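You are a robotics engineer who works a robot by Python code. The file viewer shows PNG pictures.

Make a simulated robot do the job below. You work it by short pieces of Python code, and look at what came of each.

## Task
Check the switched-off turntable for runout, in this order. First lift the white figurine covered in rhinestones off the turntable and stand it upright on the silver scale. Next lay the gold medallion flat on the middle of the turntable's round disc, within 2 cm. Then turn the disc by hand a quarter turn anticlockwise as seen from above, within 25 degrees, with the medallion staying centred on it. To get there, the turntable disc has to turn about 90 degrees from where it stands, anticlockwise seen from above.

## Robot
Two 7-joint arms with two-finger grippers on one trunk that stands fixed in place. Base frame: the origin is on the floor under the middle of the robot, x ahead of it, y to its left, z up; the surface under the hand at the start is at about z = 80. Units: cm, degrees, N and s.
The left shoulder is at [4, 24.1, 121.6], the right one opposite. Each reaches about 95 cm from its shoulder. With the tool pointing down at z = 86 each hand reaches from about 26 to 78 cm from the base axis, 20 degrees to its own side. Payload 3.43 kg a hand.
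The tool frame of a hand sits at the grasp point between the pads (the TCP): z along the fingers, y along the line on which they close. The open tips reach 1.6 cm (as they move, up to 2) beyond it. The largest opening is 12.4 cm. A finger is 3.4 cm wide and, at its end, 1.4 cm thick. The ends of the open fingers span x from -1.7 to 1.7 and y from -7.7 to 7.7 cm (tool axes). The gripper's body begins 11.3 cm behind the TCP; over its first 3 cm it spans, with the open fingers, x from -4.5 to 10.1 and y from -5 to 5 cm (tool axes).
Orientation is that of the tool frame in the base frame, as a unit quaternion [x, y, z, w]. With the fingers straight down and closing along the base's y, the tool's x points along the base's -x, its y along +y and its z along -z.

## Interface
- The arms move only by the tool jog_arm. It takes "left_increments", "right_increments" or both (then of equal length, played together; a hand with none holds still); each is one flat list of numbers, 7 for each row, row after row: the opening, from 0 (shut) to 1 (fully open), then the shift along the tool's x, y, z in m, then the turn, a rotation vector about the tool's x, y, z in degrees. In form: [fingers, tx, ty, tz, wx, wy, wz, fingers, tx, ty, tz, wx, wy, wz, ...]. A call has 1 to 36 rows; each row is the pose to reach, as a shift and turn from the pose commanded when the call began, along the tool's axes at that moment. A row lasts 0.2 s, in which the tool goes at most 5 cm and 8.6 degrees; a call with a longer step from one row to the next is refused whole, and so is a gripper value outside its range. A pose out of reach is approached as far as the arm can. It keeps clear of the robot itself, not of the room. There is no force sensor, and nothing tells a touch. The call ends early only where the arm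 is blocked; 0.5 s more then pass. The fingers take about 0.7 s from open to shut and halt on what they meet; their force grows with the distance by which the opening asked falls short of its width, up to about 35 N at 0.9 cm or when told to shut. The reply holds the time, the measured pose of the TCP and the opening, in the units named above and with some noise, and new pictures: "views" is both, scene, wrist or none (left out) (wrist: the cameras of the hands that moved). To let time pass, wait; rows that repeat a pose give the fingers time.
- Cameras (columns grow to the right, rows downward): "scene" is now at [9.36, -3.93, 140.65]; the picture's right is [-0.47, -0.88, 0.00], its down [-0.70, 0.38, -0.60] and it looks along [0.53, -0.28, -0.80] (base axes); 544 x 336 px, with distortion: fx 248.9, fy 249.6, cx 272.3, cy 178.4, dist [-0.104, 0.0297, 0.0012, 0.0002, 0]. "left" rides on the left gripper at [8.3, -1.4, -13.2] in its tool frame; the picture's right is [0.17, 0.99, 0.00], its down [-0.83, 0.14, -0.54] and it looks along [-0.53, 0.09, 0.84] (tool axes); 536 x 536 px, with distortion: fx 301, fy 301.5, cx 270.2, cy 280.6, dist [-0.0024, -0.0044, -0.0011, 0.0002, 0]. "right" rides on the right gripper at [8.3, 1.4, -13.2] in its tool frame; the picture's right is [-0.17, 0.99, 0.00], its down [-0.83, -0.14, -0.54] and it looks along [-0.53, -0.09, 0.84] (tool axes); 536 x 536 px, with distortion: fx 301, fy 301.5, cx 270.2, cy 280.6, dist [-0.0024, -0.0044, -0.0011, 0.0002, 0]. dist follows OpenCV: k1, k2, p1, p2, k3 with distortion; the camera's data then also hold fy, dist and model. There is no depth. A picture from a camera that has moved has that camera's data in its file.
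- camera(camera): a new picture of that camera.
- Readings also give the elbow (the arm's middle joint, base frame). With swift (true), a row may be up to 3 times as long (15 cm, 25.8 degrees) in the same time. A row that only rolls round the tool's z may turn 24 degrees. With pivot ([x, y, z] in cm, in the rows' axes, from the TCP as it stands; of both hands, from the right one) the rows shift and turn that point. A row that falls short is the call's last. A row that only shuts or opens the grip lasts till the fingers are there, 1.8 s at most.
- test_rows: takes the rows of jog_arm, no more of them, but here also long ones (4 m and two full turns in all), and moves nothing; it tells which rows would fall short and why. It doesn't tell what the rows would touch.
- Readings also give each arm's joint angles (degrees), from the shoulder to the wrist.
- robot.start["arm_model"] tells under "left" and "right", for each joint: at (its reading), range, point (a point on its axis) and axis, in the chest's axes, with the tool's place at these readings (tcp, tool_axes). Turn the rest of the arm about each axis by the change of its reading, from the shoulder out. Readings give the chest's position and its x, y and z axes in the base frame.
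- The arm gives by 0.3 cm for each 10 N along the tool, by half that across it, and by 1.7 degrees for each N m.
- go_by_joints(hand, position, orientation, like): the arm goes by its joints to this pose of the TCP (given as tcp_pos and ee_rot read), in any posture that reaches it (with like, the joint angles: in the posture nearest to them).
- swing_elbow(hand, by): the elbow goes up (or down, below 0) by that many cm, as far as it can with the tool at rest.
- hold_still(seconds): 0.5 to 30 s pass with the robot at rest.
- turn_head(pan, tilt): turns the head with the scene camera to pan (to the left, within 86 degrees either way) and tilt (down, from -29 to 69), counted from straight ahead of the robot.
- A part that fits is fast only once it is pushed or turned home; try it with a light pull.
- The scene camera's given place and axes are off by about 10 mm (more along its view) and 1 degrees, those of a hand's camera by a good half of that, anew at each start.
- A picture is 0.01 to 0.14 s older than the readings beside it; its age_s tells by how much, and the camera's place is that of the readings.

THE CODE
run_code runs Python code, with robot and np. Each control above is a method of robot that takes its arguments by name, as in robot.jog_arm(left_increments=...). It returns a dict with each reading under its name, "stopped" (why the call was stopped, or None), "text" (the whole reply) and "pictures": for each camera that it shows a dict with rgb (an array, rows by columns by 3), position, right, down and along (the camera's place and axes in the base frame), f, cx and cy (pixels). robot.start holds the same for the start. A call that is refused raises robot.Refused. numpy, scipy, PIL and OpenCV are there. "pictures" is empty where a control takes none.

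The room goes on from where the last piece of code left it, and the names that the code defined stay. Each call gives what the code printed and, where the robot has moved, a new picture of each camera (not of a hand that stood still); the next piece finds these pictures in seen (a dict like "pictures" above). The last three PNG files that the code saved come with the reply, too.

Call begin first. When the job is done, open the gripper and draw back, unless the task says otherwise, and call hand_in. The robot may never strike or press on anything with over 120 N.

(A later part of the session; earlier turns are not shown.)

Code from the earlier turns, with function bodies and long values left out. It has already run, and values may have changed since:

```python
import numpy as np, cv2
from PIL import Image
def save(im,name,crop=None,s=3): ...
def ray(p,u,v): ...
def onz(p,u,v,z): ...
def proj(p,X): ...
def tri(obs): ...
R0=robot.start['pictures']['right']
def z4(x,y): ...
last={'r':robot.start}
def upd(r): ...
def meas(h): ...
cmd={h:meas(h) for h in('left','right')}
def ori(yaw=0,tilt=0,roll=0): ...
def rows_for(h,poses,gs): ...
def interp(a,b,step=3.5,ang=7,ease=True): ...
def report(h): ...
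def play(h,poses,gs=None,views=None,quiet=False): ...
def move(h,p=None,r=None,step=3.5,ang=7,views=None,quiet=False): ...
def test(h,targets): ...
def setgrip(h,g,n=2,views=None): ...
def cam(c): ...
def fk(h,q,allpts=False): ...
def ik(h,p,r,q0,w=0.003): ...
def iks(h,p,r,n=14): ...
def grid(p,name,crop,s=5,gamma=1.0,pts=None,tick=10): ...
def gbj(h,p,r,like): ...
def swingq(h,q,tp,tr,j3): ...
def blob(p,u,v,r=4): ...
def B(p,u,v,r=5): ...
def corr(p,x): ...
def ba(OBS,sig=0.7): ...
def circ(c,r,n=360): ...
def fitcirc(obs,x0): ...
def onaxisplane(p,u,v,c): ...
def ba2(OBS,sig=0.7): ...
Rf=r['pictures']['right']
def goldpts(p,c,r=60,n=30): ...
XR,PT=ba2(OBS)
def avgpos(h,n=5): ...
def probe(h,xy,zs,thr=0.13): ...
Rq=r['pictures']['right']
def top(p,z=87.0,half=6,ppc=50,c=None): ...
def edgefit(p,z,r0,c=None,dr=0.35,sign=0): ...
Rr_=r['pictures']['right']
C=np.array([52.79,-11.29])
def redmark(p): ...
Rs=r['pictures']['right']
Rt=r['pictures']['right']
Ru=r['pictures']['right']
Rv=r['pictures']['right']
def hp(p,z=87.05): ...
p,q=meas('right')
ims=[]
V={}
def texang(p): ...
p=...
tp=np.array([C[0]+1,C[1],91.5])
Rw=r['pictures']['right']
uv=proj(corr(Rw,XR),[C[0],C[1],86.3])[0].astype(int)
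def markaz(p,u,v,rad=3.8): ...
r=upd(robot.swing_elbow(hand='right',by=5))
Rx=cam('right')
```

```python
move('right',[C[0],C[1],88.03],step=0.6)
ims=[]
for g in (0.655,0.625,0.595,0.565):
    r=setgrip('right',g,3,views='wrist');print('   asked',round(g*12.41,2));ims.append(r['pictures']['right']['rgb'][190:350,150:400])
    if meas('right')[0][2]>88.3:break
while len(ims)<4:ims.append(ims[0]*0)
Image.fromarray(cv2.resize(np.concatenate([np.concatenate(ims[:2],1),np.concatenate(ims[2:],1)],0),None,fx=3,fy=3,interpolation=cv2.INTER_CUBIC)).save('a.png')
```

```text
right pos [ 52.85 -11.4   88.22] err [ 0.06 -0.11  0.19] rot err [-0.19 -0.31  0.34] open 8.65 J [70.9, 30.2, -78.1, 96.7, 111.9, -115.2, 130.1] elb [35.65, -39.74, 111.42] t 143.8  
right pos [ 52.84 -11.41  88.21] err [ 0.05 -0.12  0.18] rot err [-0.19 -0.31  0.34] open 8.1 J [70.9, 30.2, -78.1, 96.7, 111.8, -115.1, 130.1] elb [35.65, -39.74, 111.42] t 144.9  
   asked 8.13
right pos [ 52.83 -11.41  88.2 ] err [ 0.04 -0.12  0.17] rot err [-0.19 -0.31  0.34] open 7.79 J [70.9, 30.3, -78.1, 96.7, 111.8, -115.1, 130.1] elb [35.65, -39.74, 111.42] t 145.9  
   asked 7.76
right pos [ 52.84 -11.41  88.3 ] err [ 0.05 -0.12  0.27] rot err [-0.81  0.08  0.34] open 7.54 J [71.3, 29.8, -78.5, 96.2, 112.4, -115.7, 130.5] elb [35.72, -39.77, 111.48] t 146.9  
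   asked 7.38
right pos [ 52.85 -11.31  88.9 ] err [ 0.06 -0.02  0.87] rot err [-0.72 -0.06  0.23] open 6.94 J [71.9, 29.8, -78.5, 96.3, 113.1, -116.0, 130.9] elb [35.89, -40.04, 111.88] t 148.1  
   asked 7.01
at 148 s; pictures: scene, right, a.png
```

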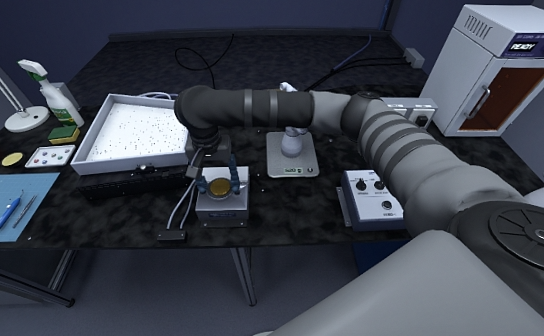

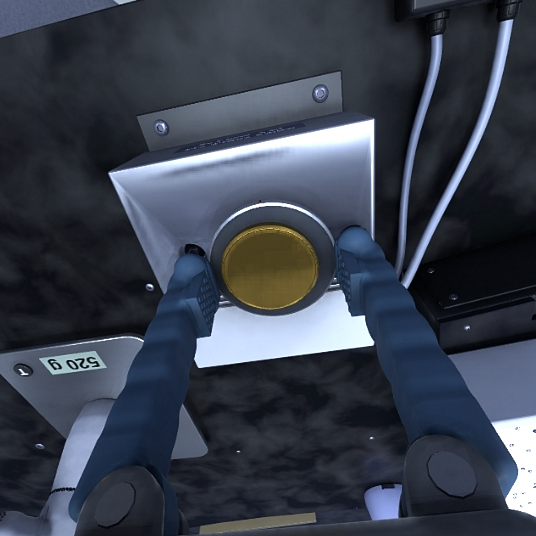

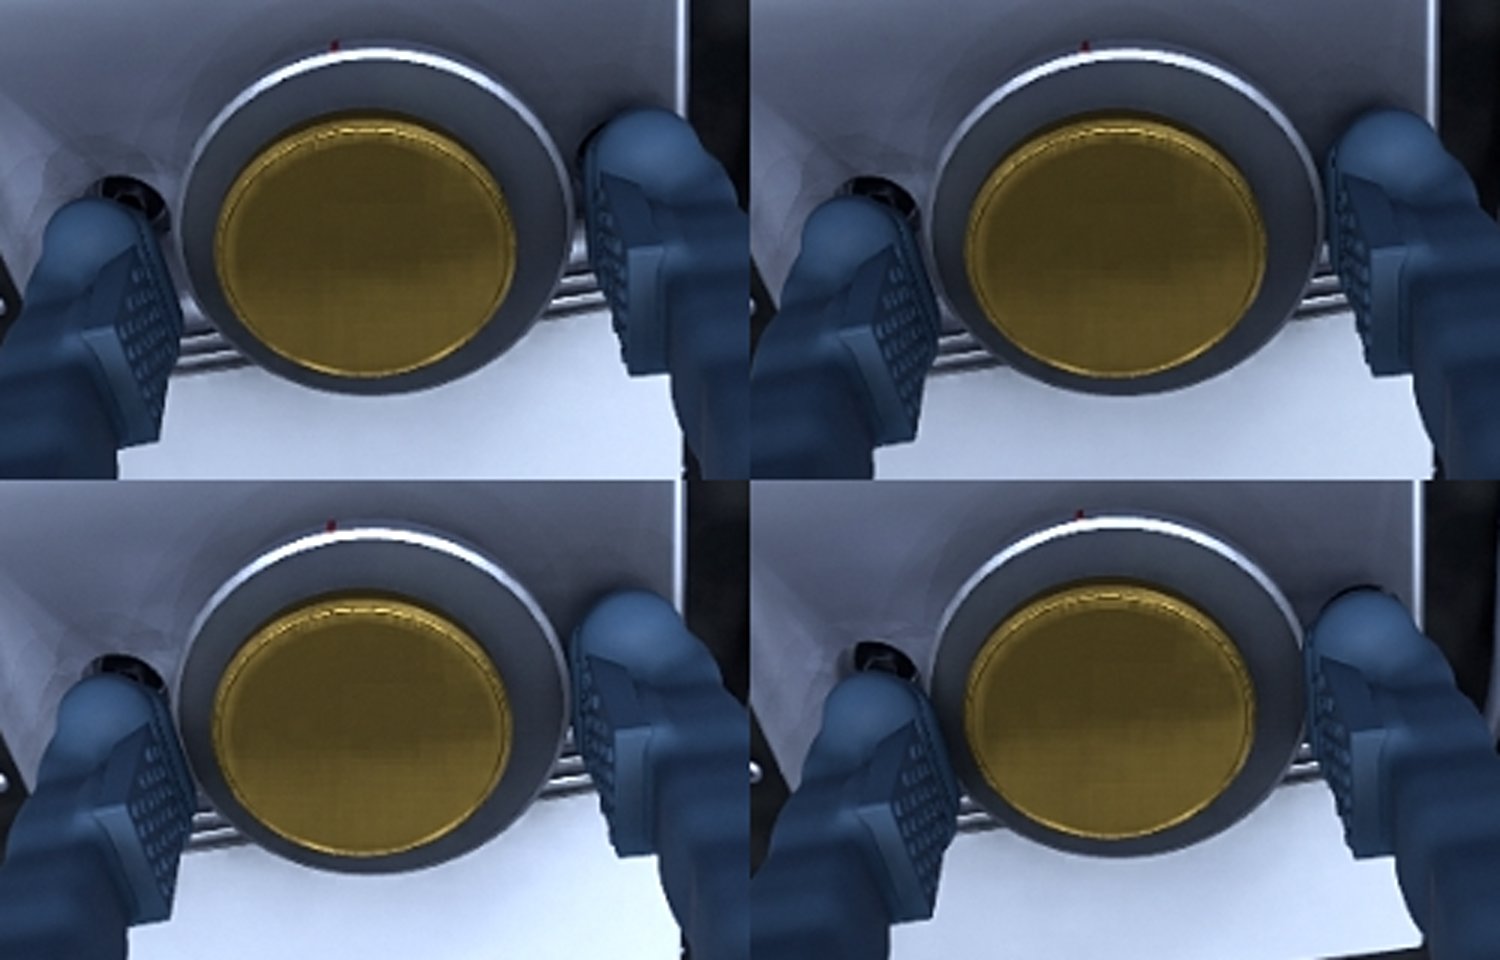

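```python
move('right',[C[0],C[1],89.6],step=0.6)
setgrip('right',0.68,3)
C2=C+[-0.02,0.05]
move('right',[C2[0],C2[1],88.4],step=0.5,quiet=True)
move('right',[C2[0],C2[1],87.98],step=0.25)
setgrip('right',0.63,3)
r=setgrip('right',0.597,3,views='wrist');Ry=r['pictures']['right']
if meas('right')[0][2]<88.35:
    r=move('right',None,ori(-13,0),ang=2,views='wrist');Rz=r['pictures']['right']
    Image.fromarray(cv2.resize(np.concatenate([Ry['rgb'][190:350,150:400],Rz['rgb'][190:350,150:400]],1),None,fx=3,fy=3,interpolation=cv2.INTER_CUBIC)).save('a.png')
```

```text
right pos [ 52.75 -11.27  89.74] err [-0.04  0.02  0.14] rot err [-0.14 -0.08  0.23] open 6.94 J [72.9, 30.4, -78.4, 97.3, 114.2, -116.1, 131.3] elb [36.03, -39.96, 112.55] t 149.5  
right pos [ 52.66 -11.28  89.83] err [-0.13  0.01  0.23] rot err [-0.14 -0.08  0.23] open 8.44 J [73.0, 30.4, -78.5, 97.3, 114.4, -116.1, 131.4] elb [35.76, -40.06, 112.44] t 150.6  
right pos [ 52.79 -11.15  87.99] err [0.02 0.09 0.01] rot err [-0.14 -0.08  0.23] open 8.44 J [71.2, 30.0, -78.6, 96.6, 111.8, -114.6, 130.2] elb [35.51, -39.71, 111.29] t 153.1  
right pos [ 52.66 -11.36  88.13] err [-0.11 -0.12  0.15] rot err [-0.25 -0.06  0.23] open 7.8 J [71.2, 30.1, -78.7, 96.6, 111.9, -114.7, 130.3] elb [35.51, -39.71, 111.29] t 154.0  
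right pos [ 52.64 -11.4   88.13] err [-0.13 -0.16  0.15] rot err [-0.33  0.08  0.23] open 7.68 J [71.3, 30.1, -78.7, 96.6, 112.0, -114.8, 130.3] elb [35.55, -39.71, 111.49] t 155.2  
right pos [ 52.55 -11.35  88.11] err [-0.22 -0.11  0.13] rot err [-0.13 -0.1  -1.14] open 7.68 J [69.6, 30.0, -76.5, 96.8, 111.8, -116.7, 117.1] elb [35.26, -39.99, 110.68] t 157.5
at 158 s; pictures: scene, right, a.png
```

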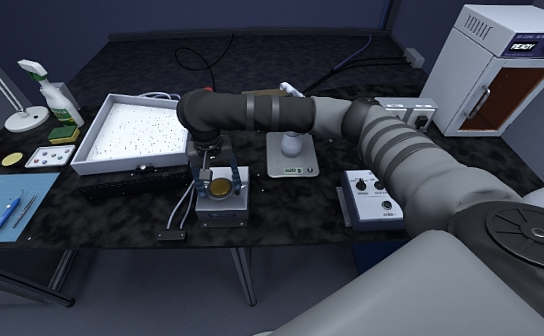

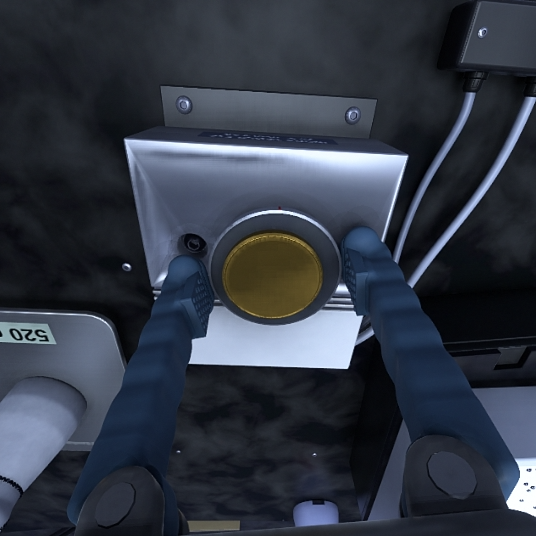

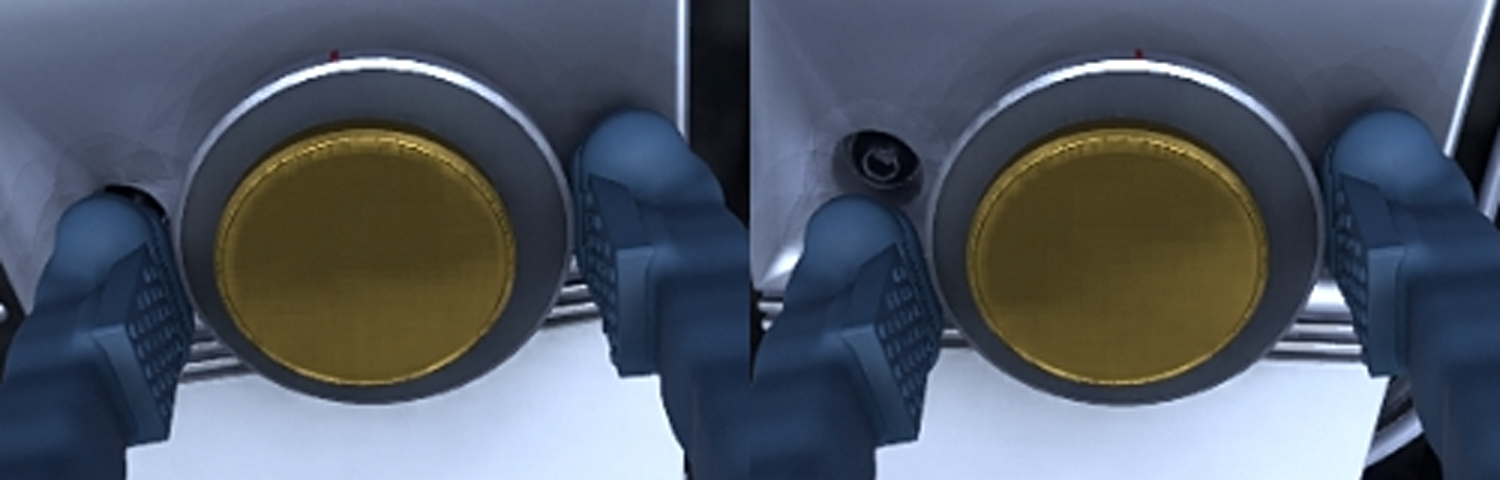

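```python
print(markaz(Ry,261.2,208.3),markaz(Rz,279.3,208),markaz(Rs,260,205.7))
def ecc(p):
    d=edgefit(p,86.55,3.7,sign=1,dr=0.3);m=edgefit(p,87.0,2.8,dr=0.45);return d,m,m[:2]-d[:2]
for n,p in [('q62',Rq),('r-28',Rr_),('s-28',Rs),('t-28',Rt),('u-9',Ru),('v-9',Rv),('-28',V[-28]),('15',V[15]),('40',V[40]),('x-28',Rx),('y-28',Ry),('z-13',Rz)]:
    with np.printoptions(precision=3):print(n,*ecc(p))
Image.fromarray(cv2.resize(np.ascontiguousarray(R0['rgb'][0:160,0:300][::-1,::-1]),None,fx=4,fy=4,interpolation=cv2.INTER_CUBIC)).save('a.png')
grid(Rf,'b.png',(130,110,330,230),6,0.7)
```

```text
(np.float64(151.9), np.float64(86.41)) (np.float64(150.4), np.float64(85.94)) (np.float64(151.1), np.float64(85.83))
q62 [ 52.806 -11.305   3.74 ] [ 52.672 -11.306   2.848] [-0.134 -0.002]
r-28 [ 52.804 -11.29    3.736] [ 52.658 -11.404   2.83 ] [-0.147 -0.114]
s-28 [ 52.87  -11.16    3.746] [ 52.754 -11.305   2.849] [-0.116 -0.145]
t-28 [ 52.909 -11.164   3.771] [ 52.79  -11.305   2.866] [-0.119 -0.141]
u-9 [ 53.003 -11.165   3.788] [ 52.921 -11.261   2.885] [-0.082 -0.096]
v-9 [ 52.892 -11.208   3.758] [ 52.755 -11.314   2.848] [-0.137 -0.106]
-28 [ 52.995 -11.305   3.785] [ 52.85  -11.416   2.872] [-0.145 -0.111]
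15 [ 52.799 -11.233   3.751] [ 52.664 -11.3     2.837] [-0.135 -0.066]
40 [ 52.84  -11.289   3.748] [ 52.709 -11.312   2.842] [-0.131 -0.023]
x-28 [ 52.983 -11.159   3.754] [ 52.878 -11.29    2.855] [-0.105 -0.13 ]
y-28 [ 53.002 -11.362   3.776] [ 52.894 -11.514   2.876] [-0.108 -0.152]
z-13 [ 52.864 -11.158   3.731] [ 52.768 -11.285   2.843] [-0.096 -0.127]
at 158 s; pictures: a.png, b.png
```

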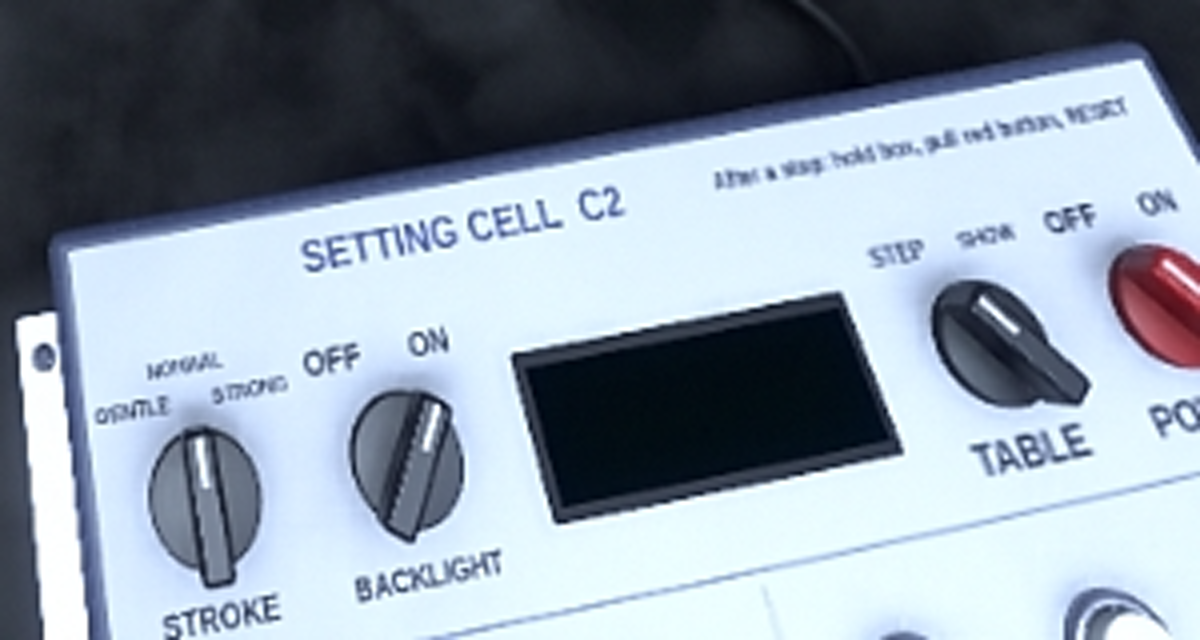

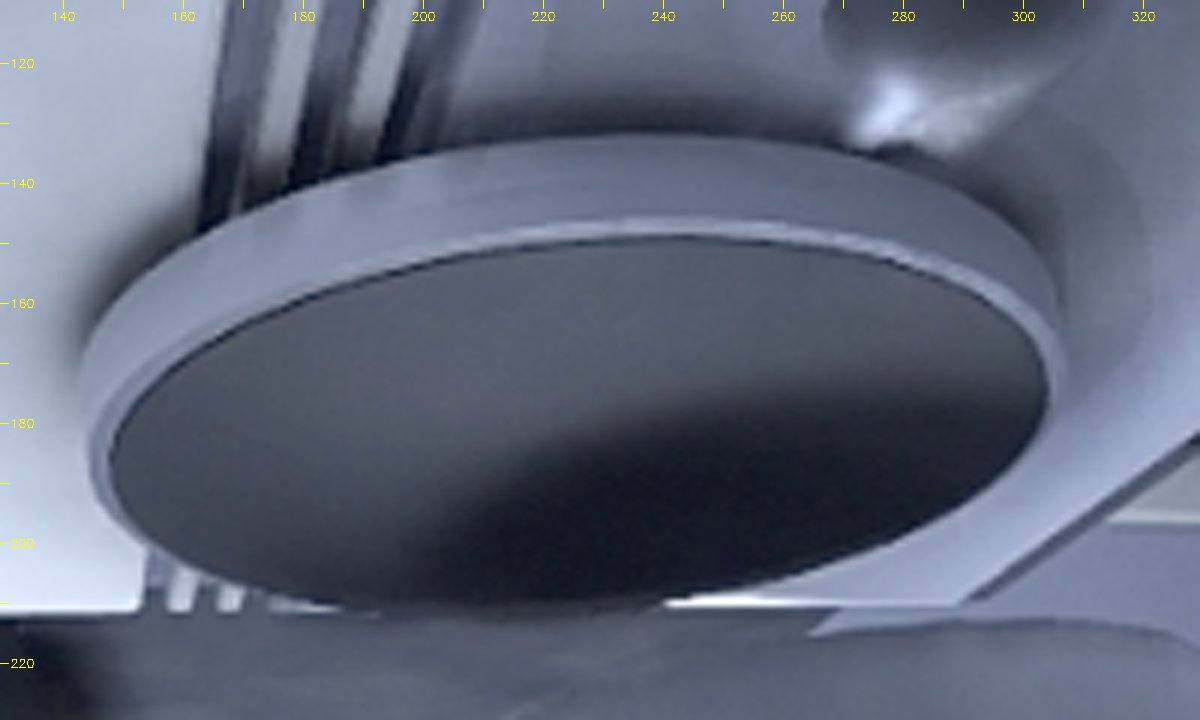

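```python
setgrip('right',0.69,3)
move('right',[C[0],C[1],90.5],step=0.8)
move('right',None,ori(-28,0),ang=2)
move('right',None,ori(-13,0),ang=2)
move('right',None,ori(2,0),ang=2)
r=move('right',None,ori(-28,0),ang=2,views='wrist');Raa=r['pictures']['right']
grid(Raa,'a.png',(150,160,400,350),4,0.7)
```

```text
right pos [ 52.67 -11.21  88.08] err [-0.1   0.03  0.1 ] rot err [-0.13 -0.1   0.03] open 8.54 J [69.6, 29.8, -76.4, 96.6, 111.8, -116.9, 116.0] elb [35.3, -39.68, 110.52] t 158.7  
right pos [ 52.85 -11.22  90.77] err [0.06 0.07 0.27] rot err [-0.13 -0.1   0.03] open 8.54 J [72.8, 30.3, -77.0, 97.6, 115.7, -118.3, 117.8] elb [36.19, -39.94, 112.29] t 160.3  
right pos [ 52.78 -11.29  90.59] err [-0.01  0.    0.09] rot err [-0.22  0.06  0.12] open 8.54 J [73.9, 30.4, -78.4, 97.4, 115.7, -116.9, 132.0] elb [36.09, -40.09, 112.95] t 162.6  
right pos [ 52.69 -11.36  90.6 ] err [-0.1  -0.07  0.1 ] rot err [-0.01 -0.11 -0.09] open 8.54 J [72.7, 30.3, -76.8, 97.6, 115.7, -118.5, 117.9] elb [35.79, -40.22, 112.08] t 164.8  
right pos [ 52.73 -11.26  90.62] err [-0.06  0.03  0.12] rot err [-0.11 -0.12  0.18] open 8.54 J [71.6, 29.9, -75.1, 97.5, 115.8, -120.2, 103.5] elb [35.84, -39.69, 111.77] t 167.2  
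right pos [ 52.82 -11.16  90.64] err [0.03 0.13 0.14] rot err [-0.25 -0.06  0.12] open 8.54 J [74.7, 30.5, -79.5, 97.5, 115.7, -115.8, 131.9] elb [35.97, -40.0, 113.64] t 170.9
at 171 s; pictures: scene, right, a.png
```

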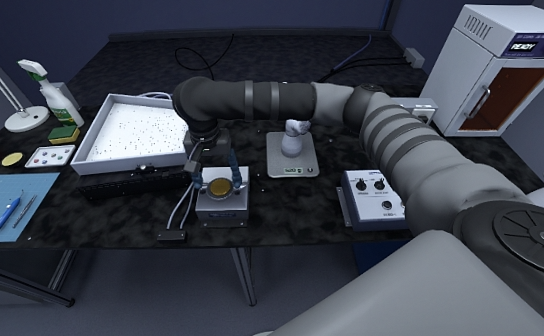

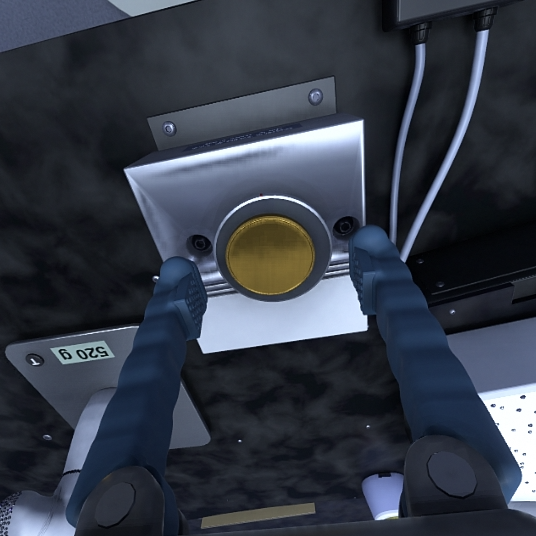

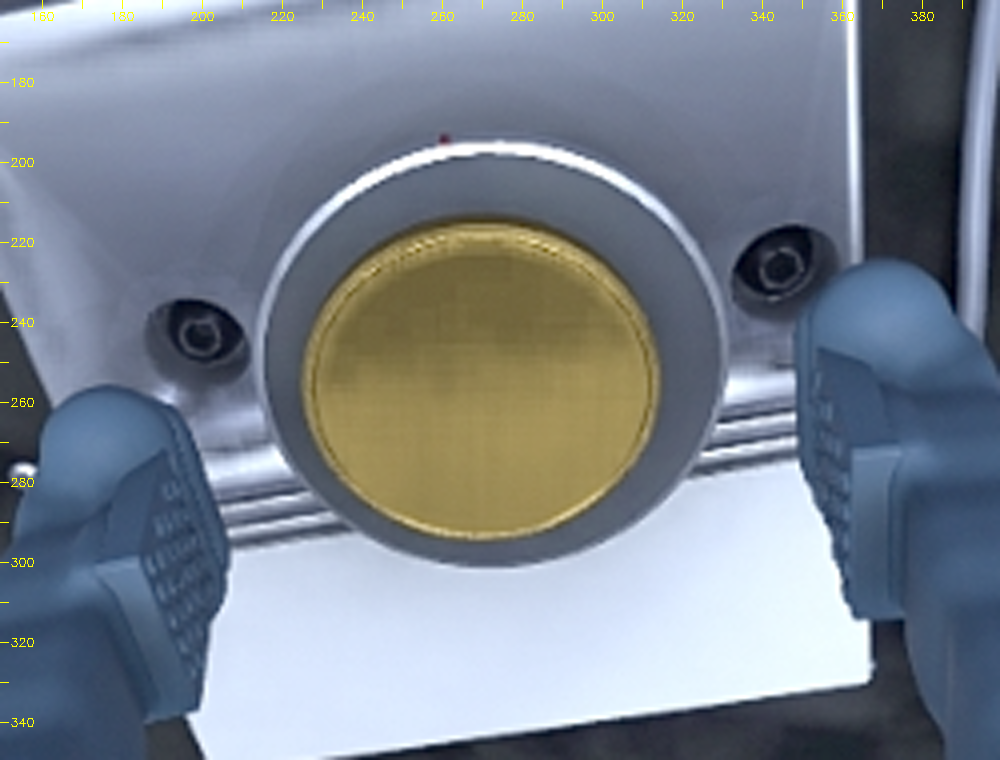

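```python
def touch(xy,z0,zmin=87.3,r=None,dz=0.2,thr=0.33):
    move('right',[xy[0],xy[1],z0],r,step=0.7,quiet=True);z=z0
    while z>zmin:
        z-=dz;move('right',[xy[0],xy[1],z],quiet=True);p,q=meas('right')
        if p[2]-z>thr:break
    out=(p.copy(),last['r']['right_opening'],np.degrees((q*cmd['right'][1].inv()).as_rotvec()))
    move('right',[xy[0],xy[1],z0],step=0.5,quiet=True);return out
for w in (8.4,6.4,6.9,7.3,7.65,8.0):
    move('right',[C[0],C[1],89.4],quiet=True)
    play('right',[cmd['right']]*3,[w/12.41]*3,quiet=True);w0=last['r']['right_opening']
    print(w,w0,*touch(C,89.3))
```

```text
8.4 8.42 [ 52.83 -11.23  88.  ] 8.42 [-0.03 -0.11 -0.02]
6.4 6.37 [ 52.82 -11.34  88.95] 6.37 [-0.11  0.03 -0.02]
6.9 6.91 [ 52.87 -11.28  88.79] 6.91 [-0.36 -0.03 -0.02]
7.3 7.3 [ 52.64 -11.3   88.54] 7.26 [ 0.28 -0.31 -0.02]
7.65 7.59 [ 52.8  -11.2   88.51] 7.59 [-0.44  0.11 -0.02]
8.0 7.99 [ 52.82 -11.34  88.13] 7.95 [-0.11  0.03  0.23]
at 210 s; pictures: scene, right
```

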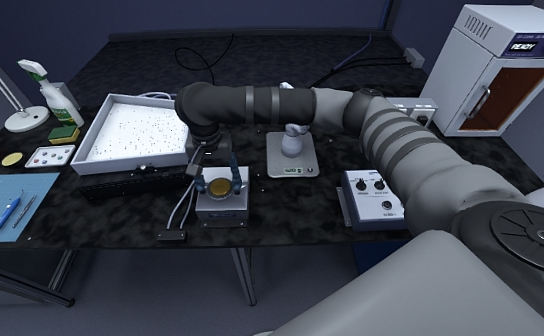

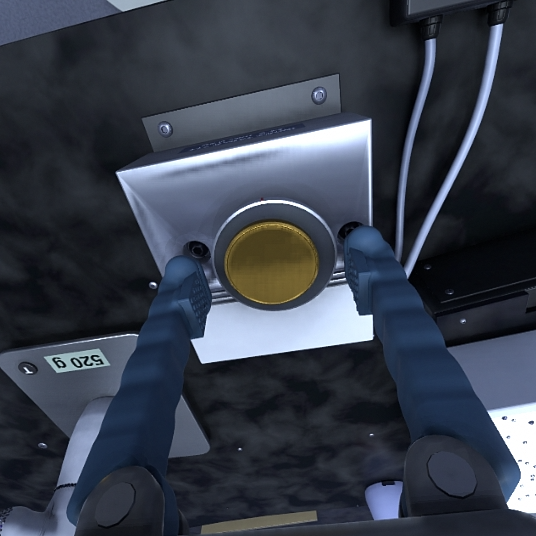

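```python
setgrip('right',0.68,3)
move('right',[C[0],C[1],88.3],step=0.5,quiet=True)
move('right',[C[0],C[1],87.7],step=0.2)
setgrip('right',0.63,3)
setgrip('right',0.598,3)
r=setgrip('right',0.568,3,views='wrist');Ry=r['pictures']['right'];Rz=Ry
if meas('right')[0][2]<88.3:
    r=move('right',None,ori(-16,0),ang=1.5,views='wrist');Rz=r['pictures']['right']
Image.fromarray(cv2.resize(np.concatenate([Ry['rgb'][190:350,150:400],Rz['rgb'][190:350,150:400]],1),None,fx=3,fy=3,interpolation=cv2.INTER_CUBIC)).save('a.png')
```

```text
right pos [ 52.81 -11.33  89.45] err [ 0.02 -0.04  0.15] rot err [-0.11  0.03 -0.02] open 8.4 J [73.0, 30.4, -79.0, 97.1, 114.1, -115.4, 131.1] elb [35.85, -39.88, 112.33] t 211.0  
right pos [ 52.69 -11.28  87.96] err [-0.1   0.01  0.26] rot err [ 0.    0.   -0.02] open 8.4 J [71.4, 30.3, -79.1, 96.6, 111.8, -114.0, 130.0] elb [35.54, -40.04, 111.67] t 213.6  
right pos [ 52.67 -11.33  87.97] err [-0.12 -0.04  0.27] rot err [ 0.    0.   -0.13] open 7.8 J [71.3, 30.4, -79.0, 96.7, 111.8, -114.0, 129.9] elb [35.72, -40.08, 111.33] t 214.7  
right pos [ 52.69 -11.29  87.98] err [-0.1   0.    0.28] rot err [ 0.    0.   -0.13] open 7.67 J [71.4, 30.3, -79.0, 96.7, 111.8, -114.0, 130.0] elb [35.72, -40.08, 111.33] t 215.9  
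right pos [ 52.69 -11.29  87.98] err [-0.1   0.    0.28] rot err [ 0.    0.   -0.13] open 7.67 J [71.4, 30.3, -79.0, 96.7, 111.8, -114.0, 130.0] elb [35.72, -40.08, 111.33] t 217.1  
right pos [ 52.91 -11.35  88.03] err [ 0.12 -0.06  0.33] rot err [-0.02 -0.11 -2.76] open 7.67 J [70.0, 30.1, -77.0, 96.3, 111.6, -115.8, 121.0] elb [35.47, -39.65, 110.84] t 219.6
at 220 s; pictures: scene, right, a.png
```

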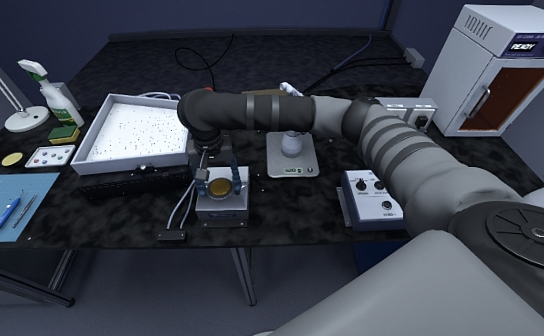

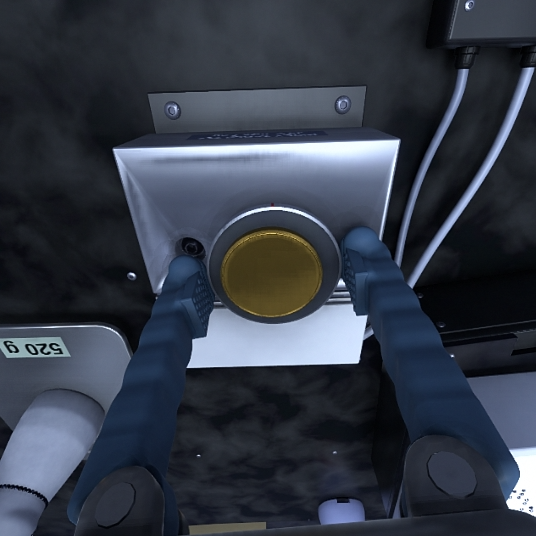

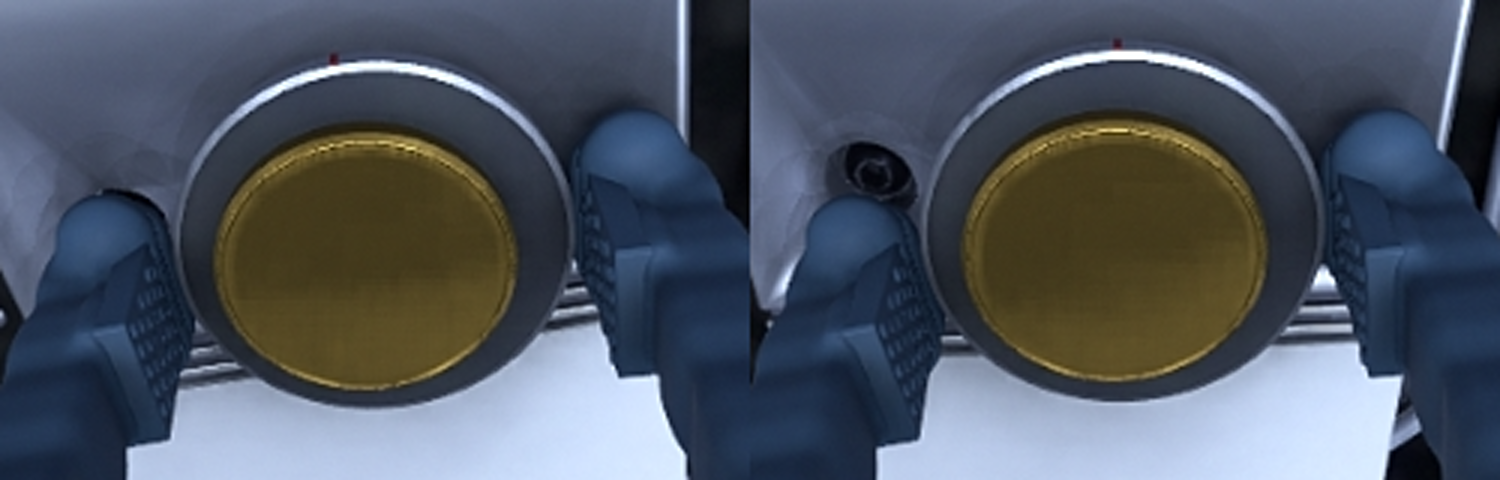

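```python
def markpx(p,guess_az=None):
    im=p['rgb'].astype(float);cp=corr(p,XR);s=im[...,0]-im[...,1]-0.6*np.clip(im[...,1]-im[...,2],0,None)*3
    m=np.zeros(s.shape,np.uint8);uv=proj(cp,circ([C[0],C[1],86.3],3.85)).round().astype(np.int32);cv2.polylines(m,[uv],True,1,13)
    s2=cv2.GaussianBlur(s,(0,0),0.8)*m;v,u=np.unravel_index(s2.argmax(),s.shape)
    w=np.clip(s[v-3:v+4,u-3:u+4]-3,0,None);yy,xx=np.mgrid[-3:4,-3:4]
    return u+(w*xx).sum()/w.sum(),v+(w*yy).sum()/w.sum(),s2.max()
def discangle(p):
    cp=corr(p,XR);u,v,s=markpx(p);d=edgefit(p,86.55,3.7,sign=1,dr=0.35);X=onz(cp,u,v,86.3)
    return round(float(np.degrees(np.arctan2(X[1]-d[1],X[0]-d[0]))%360),1),round(float(s),1)
for n,p in [('r',Rr_),('s',Rs),('t',Rt),('u',Ru),('x',Rx),('aa',Raa),('y',Ry),('z',Rz)]:print(n,discangle(p))
for i in range(3):
    upd(robot.hold_still(seconds=3));report('right');p=cam('right');print(discangle(p))
```

```text
r (152.9, 14.3)
s (153.0, 26.6)
t (152.8, 21.4)
u (152.8, 21.1)
x (152.9, 28.3)
aa (152.6, 17.3)
y (152.9, 26.6)
z (153.2, 24.4)
right pos [ 52.9  -11.35  88.03] err [ 0.11 -0.06  0.33] rot err [-0.02 -0.11 -2.42] open 7.67 J [69.9, 30.1, -77.0, 96.4, 111.6, -115.8, 120.7] elb [35.25, -39.86, 110.83] t 222.6  
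(153.2, 17.4)
right pos [ 52.9  -11.35  88.03] err [ 0.11 -0.06  0.33] rot err [-0.02 -0.11 -2.3 ] open 7.67 J [69.9, 30.1, -77.0, 96.4, 111.6, -115.8, 120.6] elb [35.25, -39.86, 110.83] t 225.6  
(153.2, 20.7)
right pos [ 52.9  -11.35  88.03] err [ 0.11 -0.06  0.33] rot err [-0.02 -0.11 -2.3 ] open 7.67 J [69.9, 30.1, -77.0, 96.4, 111.6, -115.9, 120.6] elb [35.25, -39.86, 110.83] t 228.6  
(153.3, 20.6)
at 229 s; pictures: scene
```

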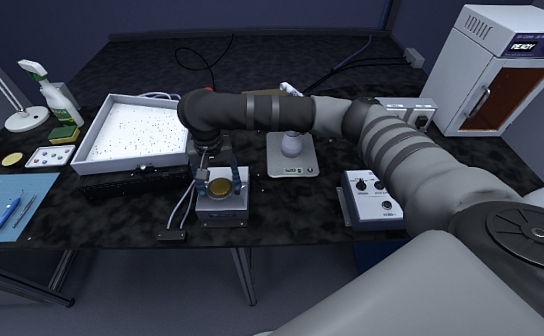

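```python
move('right',[C[0],C[1],87.75],ori(-18.3,0),ang=1.5)
r=setgrip('right',0.50,3,views='wrist');Ry=r['pictures']['right'];Rz=Ry;print(discangle(Ry))
if meas('right')[0][2]<88.3:
    r=move('right',None,ori(-6,0),ang=1.5,views='wrist');Rz=r['pictures']['right'];print(discangle(Rz))
Image.fromarray(cv2.resize(np.concatenate([Ry['rgb'][190:350,150:400],Rz['rgb'][190:350,150:400]],1),None,fx=3,fy=3,interpolation=cv2.INTER_CUBIC)).save('a.png')
```

```text
right pos [ 52.9  -11.35  88.03] err [ 0.11 -0.06  0.28] rot err [-0.02 -0.11  0.11] open 7.67 J [70.0, 30.1, -77.0, 96.5, 111.5, -115.8, 120.6] elb [35.49, -39.94, 110.84] t 229.8  
right pos [ 52.9  -11.35  88.03] err [ 0.11 -0.06  0.28] rot err [-0.15 -0.21  0.11] open 7.67 J [70.0, 30.1, -77.0, 96.5, 111.5, -115.8, 120.6] elb [35.49, -39.94, 110.84] t 230.8  
(153.1, 20.0)
right pos [ 52.7  -11.38  87.99] err [-0.09 -0.09  0.24] rot err [ 0.    0.   -3.29] open 7.67 J [69.5, 30.0, -76.4, 96.4, 111.8, -116.5, 111.9] elb [35.49, -39.73, 110.66] t 233.3  
(153.5, 24.5)
at 233 s; pictures: scene, right, a.png
```

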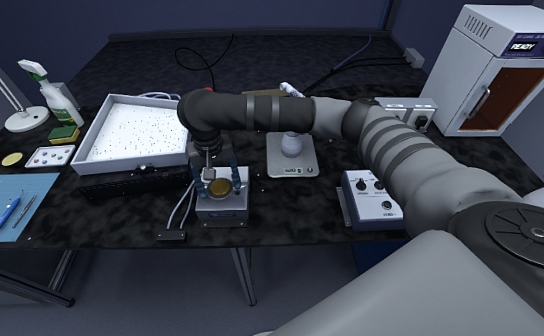

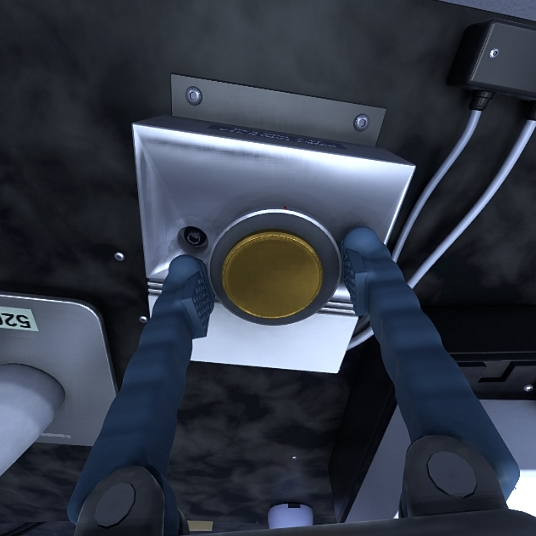

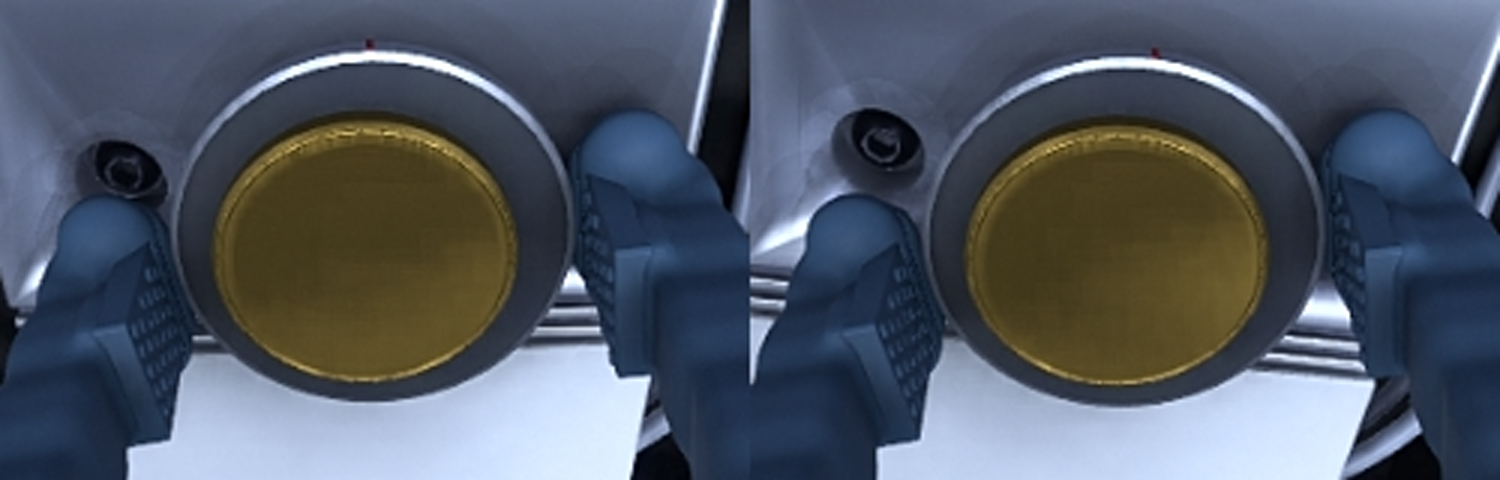

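```python
for yaw in (-9.3,-10.5,-12,-13.5,-15,-16.5):
    r=move('right',None,ori(yaw,0),ang=1.5,views='wrist');print('   ',yaw,discangle(r['pictures']['right']))
r=move('right',None,ori(-13.5,0),ang=1.5,views='wrist');print(discangle(r['pictures']['right']))
```

```text
right pos [ 52.7  -11.38  87.99] err [-0.09 -0.09  0.24] rot err [0.12 0.1  0.12] open 7.67 J [69.5, 30.0, -76.5, 96.6, 111.7, -116.4, 111.7] elb [35.49, -39.73, 110.66] t 234.6  
    -9.3 (153.4, 20.7)
right pos [ 52.7  -11.38  87.99] err [-0.09 -0.09  0.24] rot err [ 0.11 -0.01  1.32] open 7.67 J [69.5, 30.0, -76.5, 96.6, 111.7, -116.4, 111.7] elb [35.49, -39.73, 110.66] t 235.1  
    -10.5 (153.3, 19.6)
right pos [ 52.7  -11.38  87.99] err [-0.09 -0.09  0.24] rot err [-0.01 -0.11  2.94] open 7.67 J [69.6, 30.1, -76.6, 96.7, 111.6, -116.3, 111.8] elb [35.2, -39.66, 110.6] t 236.0  
    -12 (153.2, 22.1)
right pos [ 52.69 -11.38  87.99] err [-0.1  -0.09  0.24] rot err [-0.01 -0.11  4.32] open 7.67 J [69.6, 30.1, -76.6, 96.7, 111.6, -116.3, 111.9] elb [35.2, -39.66, 110.6] t 236.9  
    -13.5 (153.2, 22.7)
right pos [ 52.67 -11.38  87.99] err [-0.12 -0.09  0.24] rot err [-0.14 -0.21  5.48] open 7.67 J [69.7, 30.1, -76.7, 96.8, 111.5, -116.2, 112.3] elb [35.42, -39.94, 110.45] t 237.4  
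    -15 (153.2, 24.6)
right pos [ 52.59 -11.36  87.93] err [-0.2  -0.07  0.18] rot err [-0.02 -0.11  5.83] open 7.67 J [69.8, 30.1, -77.0, 97.0, 111.5, -116.0, 113.5] elb [35.1, -39.91, 111.0] t 238.5  
    -16.5 (153.2, 23.2)
right pos [ 52.59 -11.36  87.93] err [-0.2  -0.07  0.18] rot err [-0.14 -0.21  2.48] open 7.67 J [69.9, 30.1, -77.1, 96.9, 111.6, -115.9, 113.6] elb [35.1, -39.91, 111.0] t 239.6  
(153.2, 26.2)
at 240 s; pictures: scene
```

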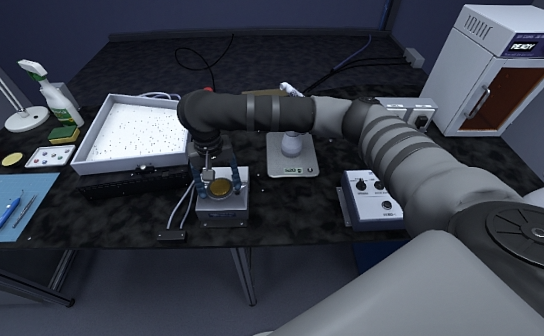

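```python
move('right',None,ori(-11,0),ang=1.5)
setgrip('right',0.69,3)
move('right',[C[0],C[1],90.5],step=0.8,quiet=True)
r=move('right',None,ori(-28,0),ang=4,views='wrist');Rab=r['pictures']['right']
for n,p in [('aa',Raa),('ab',Rab),('x',Rx),('y5',Ry),('z5',Rz)]:
    with np.printoptions(precision=3):print(n,*ecc(p),discangle(p))
Image.fromarray(np.concatenate([top(Raa,86.55,5,70),top(Rab,86.55,5,70)],1)).save('a.png')
```

```text
right pos [ 52.59 -11.36  87.93] err [-0.2  -0.07  0.18] rot err [0.02 0.23 0.09] open 7.67 J [69.3, 30.0, -76.3, 96.7, 111.8, -116.8, 113.8] elb [35.57, -39.7, 110.71] t 240.7  
right pos [ 52.84 -11.23  88.03] err [0.05 0.06 0.28] rot err [0.02 0.23 0.09] open 8.59 J [69.3, 29.8, -76.1, 96.4, 111.6, -116.8, 113.6] elb [35.4, -39.75, 110.48] t 241.8  
right pos [ 52.74 -11.42  90.57] err [-0.05 -0.13  0.07] rot err [-0.08  0.14  0.46] open 8.54 J [74.9, 30.8, -79.8, 97.6, 115.8, -115.4, 131.0] elb [35.95, -40.1, 113.47] t 245.1  
aa [ 53.009 -11.051   3.753] [ 52.904 -11.152   2.86 ] [-0.105 -0.1  ] (152.6, 17.3)
ab [ 53.001 -11.377   3.774] [ 52.882 -11.508   2.877] [-0.119 -0.131] (153.0, 12.9)
x [ 52.983 -11.159   3.754] [ 52.878 -11.29    2.855] [-0.105 -0.13 ] (152.9, 28.3)
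y5 [ 52.956 -11.23    3.775] [ 52.846 -11.366   2.869] [-0.11  -0.136] (153.1, 20.0)
z5 [ 52.913 -11.24    3.742] [ 52.809 -11.355   2.845] [-0.104 -0.115] (153.5, 24.5)
at 245 s; pictures: scene, right, a.png
```

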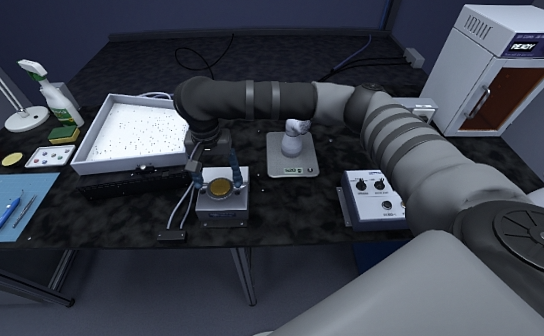

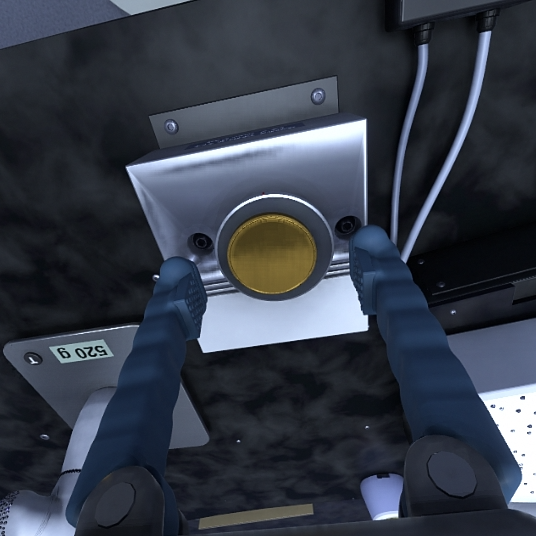

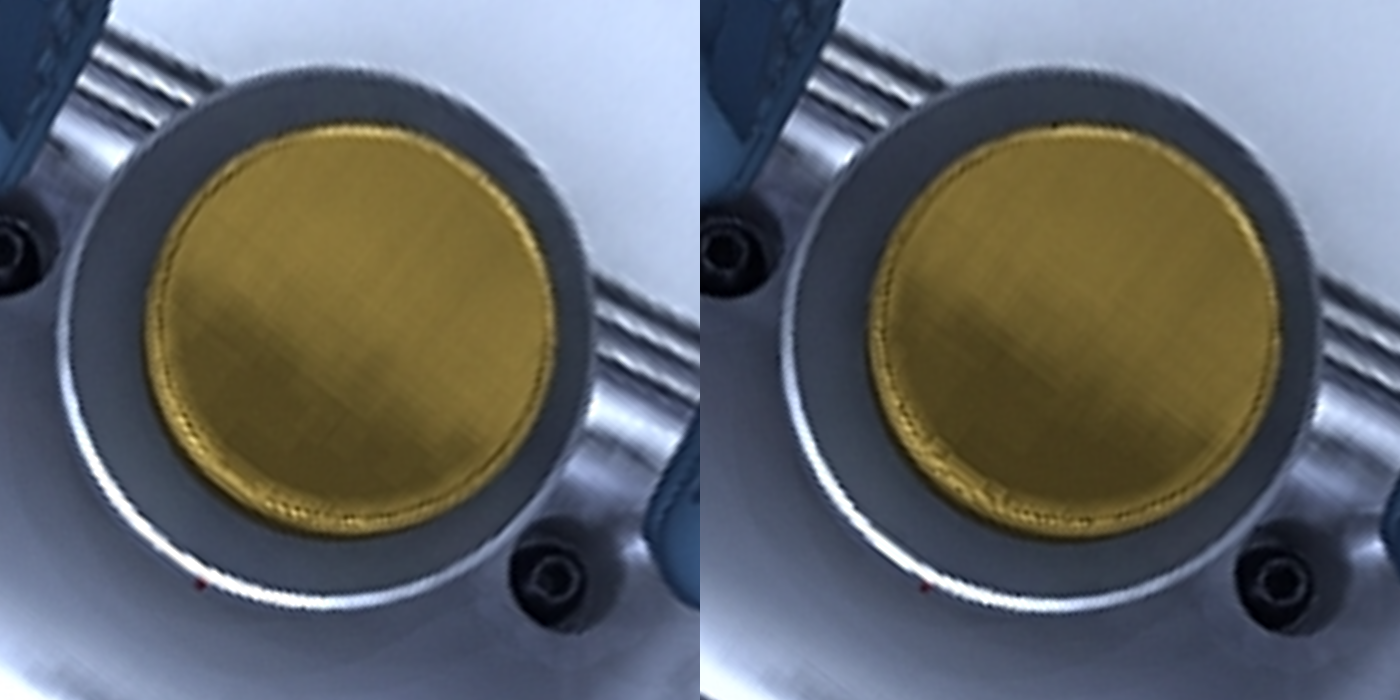

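```python
hd=lambda y:np.array([np.cos(np.radians(y)),np.sin(np.radians(y)),0])
C3=np.array([C[0],C[1],0])
tp=C3-hd(50)*3+[0,0,90.2]
test('right',[(C3+[0,0,93],ori(20,20)),(tp+[0,0,3],ori(50,50)),(tp,ori(50,70))])
move('right',C3+[0,0,93],ori(20,20),quiet=True)
move('right',tp+[0,0,3],ori(50,50),quiet=True)
r=move('right',tp,ori(50,70),step=1.5,ang=4,views='both');Rac=r['pictures']['right']
uv=proj(corr(Rac,XR),[C[0],C[1],86.3])[0].astype(int)
grid(Rac,'a.png',(uv[0]-100,uv[1]-45,uv[0]+100,uv[1]+45),7,0.6)
```

```text
every row is in reach
right pos [ 50.88 -13.61  90.44] err [ 0.02 -0.02  0.24] rot err [-0.14 -0.01  0.31] open 8.54 J [21.3, 61.1, -49.4, 120.9, 58.6, -17.0, 3.9] elb [12.96, -54.92, 103.81] t 251.5
at 251 s; pictures: scene, right, a.png
```

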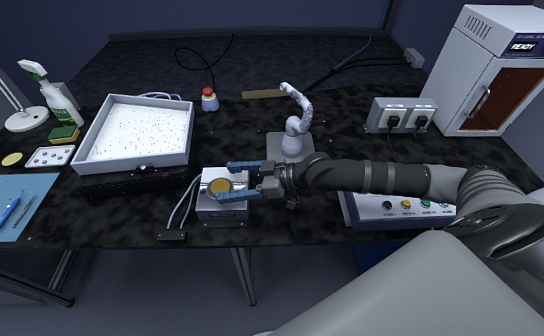

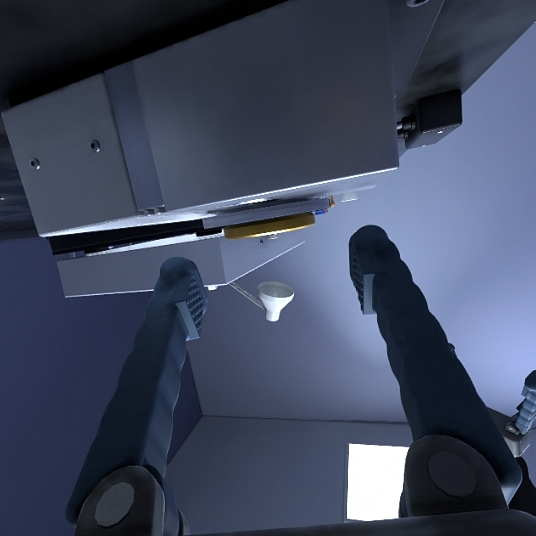

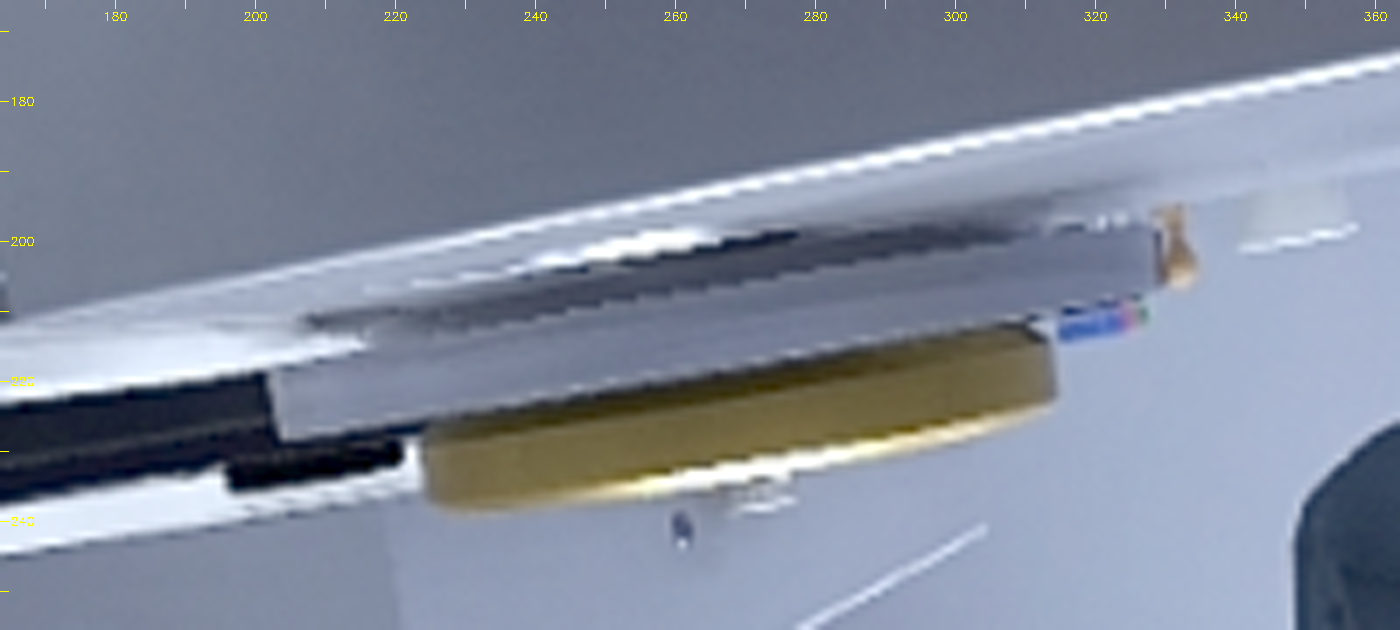

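```python
move('right',tp+[0,0,3],ori(50,50),quiet=True)
move('right',C3+[0,0,93],ori(20,20),quiet=True)
move('right',C3+[0,0,92],ori(-28,0),quiet=True)
r=upd(robot.swing_elbow(hand='right',by=4));report('right')
r=setgrip('right',0.24,3,views='wrist');Ra0=r['pictures']['right']
move('right',C3+[0,0,90.2],step=0.6,quiet=True)
z=90.2
while z>88.8:
    z-=0.2;move('right',C3+[0,0,z],quiet=True);p,q=meas('right');print(round(z,2),p)
    if p[2]-z>0.42:break
Ra1=cam('right');print(discangle(Ra1))
r=move('right',None,ori(-13,0),ang=1.5,views='wrist');Ra2=r['pictures']['right'];print(discangle(Ra2))
Image.fromarray(cv2.resize(np.concatenate([Ra1['rgb'][180:350,150:400],Ra2['rgb'][180:350,150:400]],1),None,fx=3,fy=3,interpolation=cv2.INTER_CUBIC)).save('a.png')
```

```text
right pos [ 52.79 -11.27  92.17] err [0.   0.02 0.17] rot err [-0.03 -0.11  0.12] open 8.54 J [81.9, 31.4, -86.9, 98.0, 118.2, -109.3, 129.5] elb [36.67, -40.78, 117.18] t 258.5  
right pos [ 52.8  -11.29  92.16] err [0.01 0.   0.16] rot err [ 0.11 -0.03  0.12] open 2.97 J [81.9, 31.4, -86.9, 98.0, 118.2, -109.3, 129.4] elb [36.67, -40.78, 117.18] t 259.8  
90.0 [ 52.78 -11.24  90.11]
89.8 [ 52.78 -11.25  89.9 ]
89.6 [ 52.8  -11.36  89.66]
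89.4 [ 52.8  -11.33  89.55]
89.2 [ 52.81 -11.32  89.54]
89.0 [ 52.83 -11.3   89.52]
(152.7, 13.9)
right pos [ 52.74 -11.25  89.49] err [-0.05  0.04  0.49] rot err [ 0.09 -0.24 -0.1 ] open 2.91 J [77.9, 31.1, -85.5, 97.3, 114.1, -108.4, 113.6] elb [36.13, -40.48, 114.84] t 266.9  
(153.3, 19.6)
at 267 s; pictures: scene, right, a.png
```

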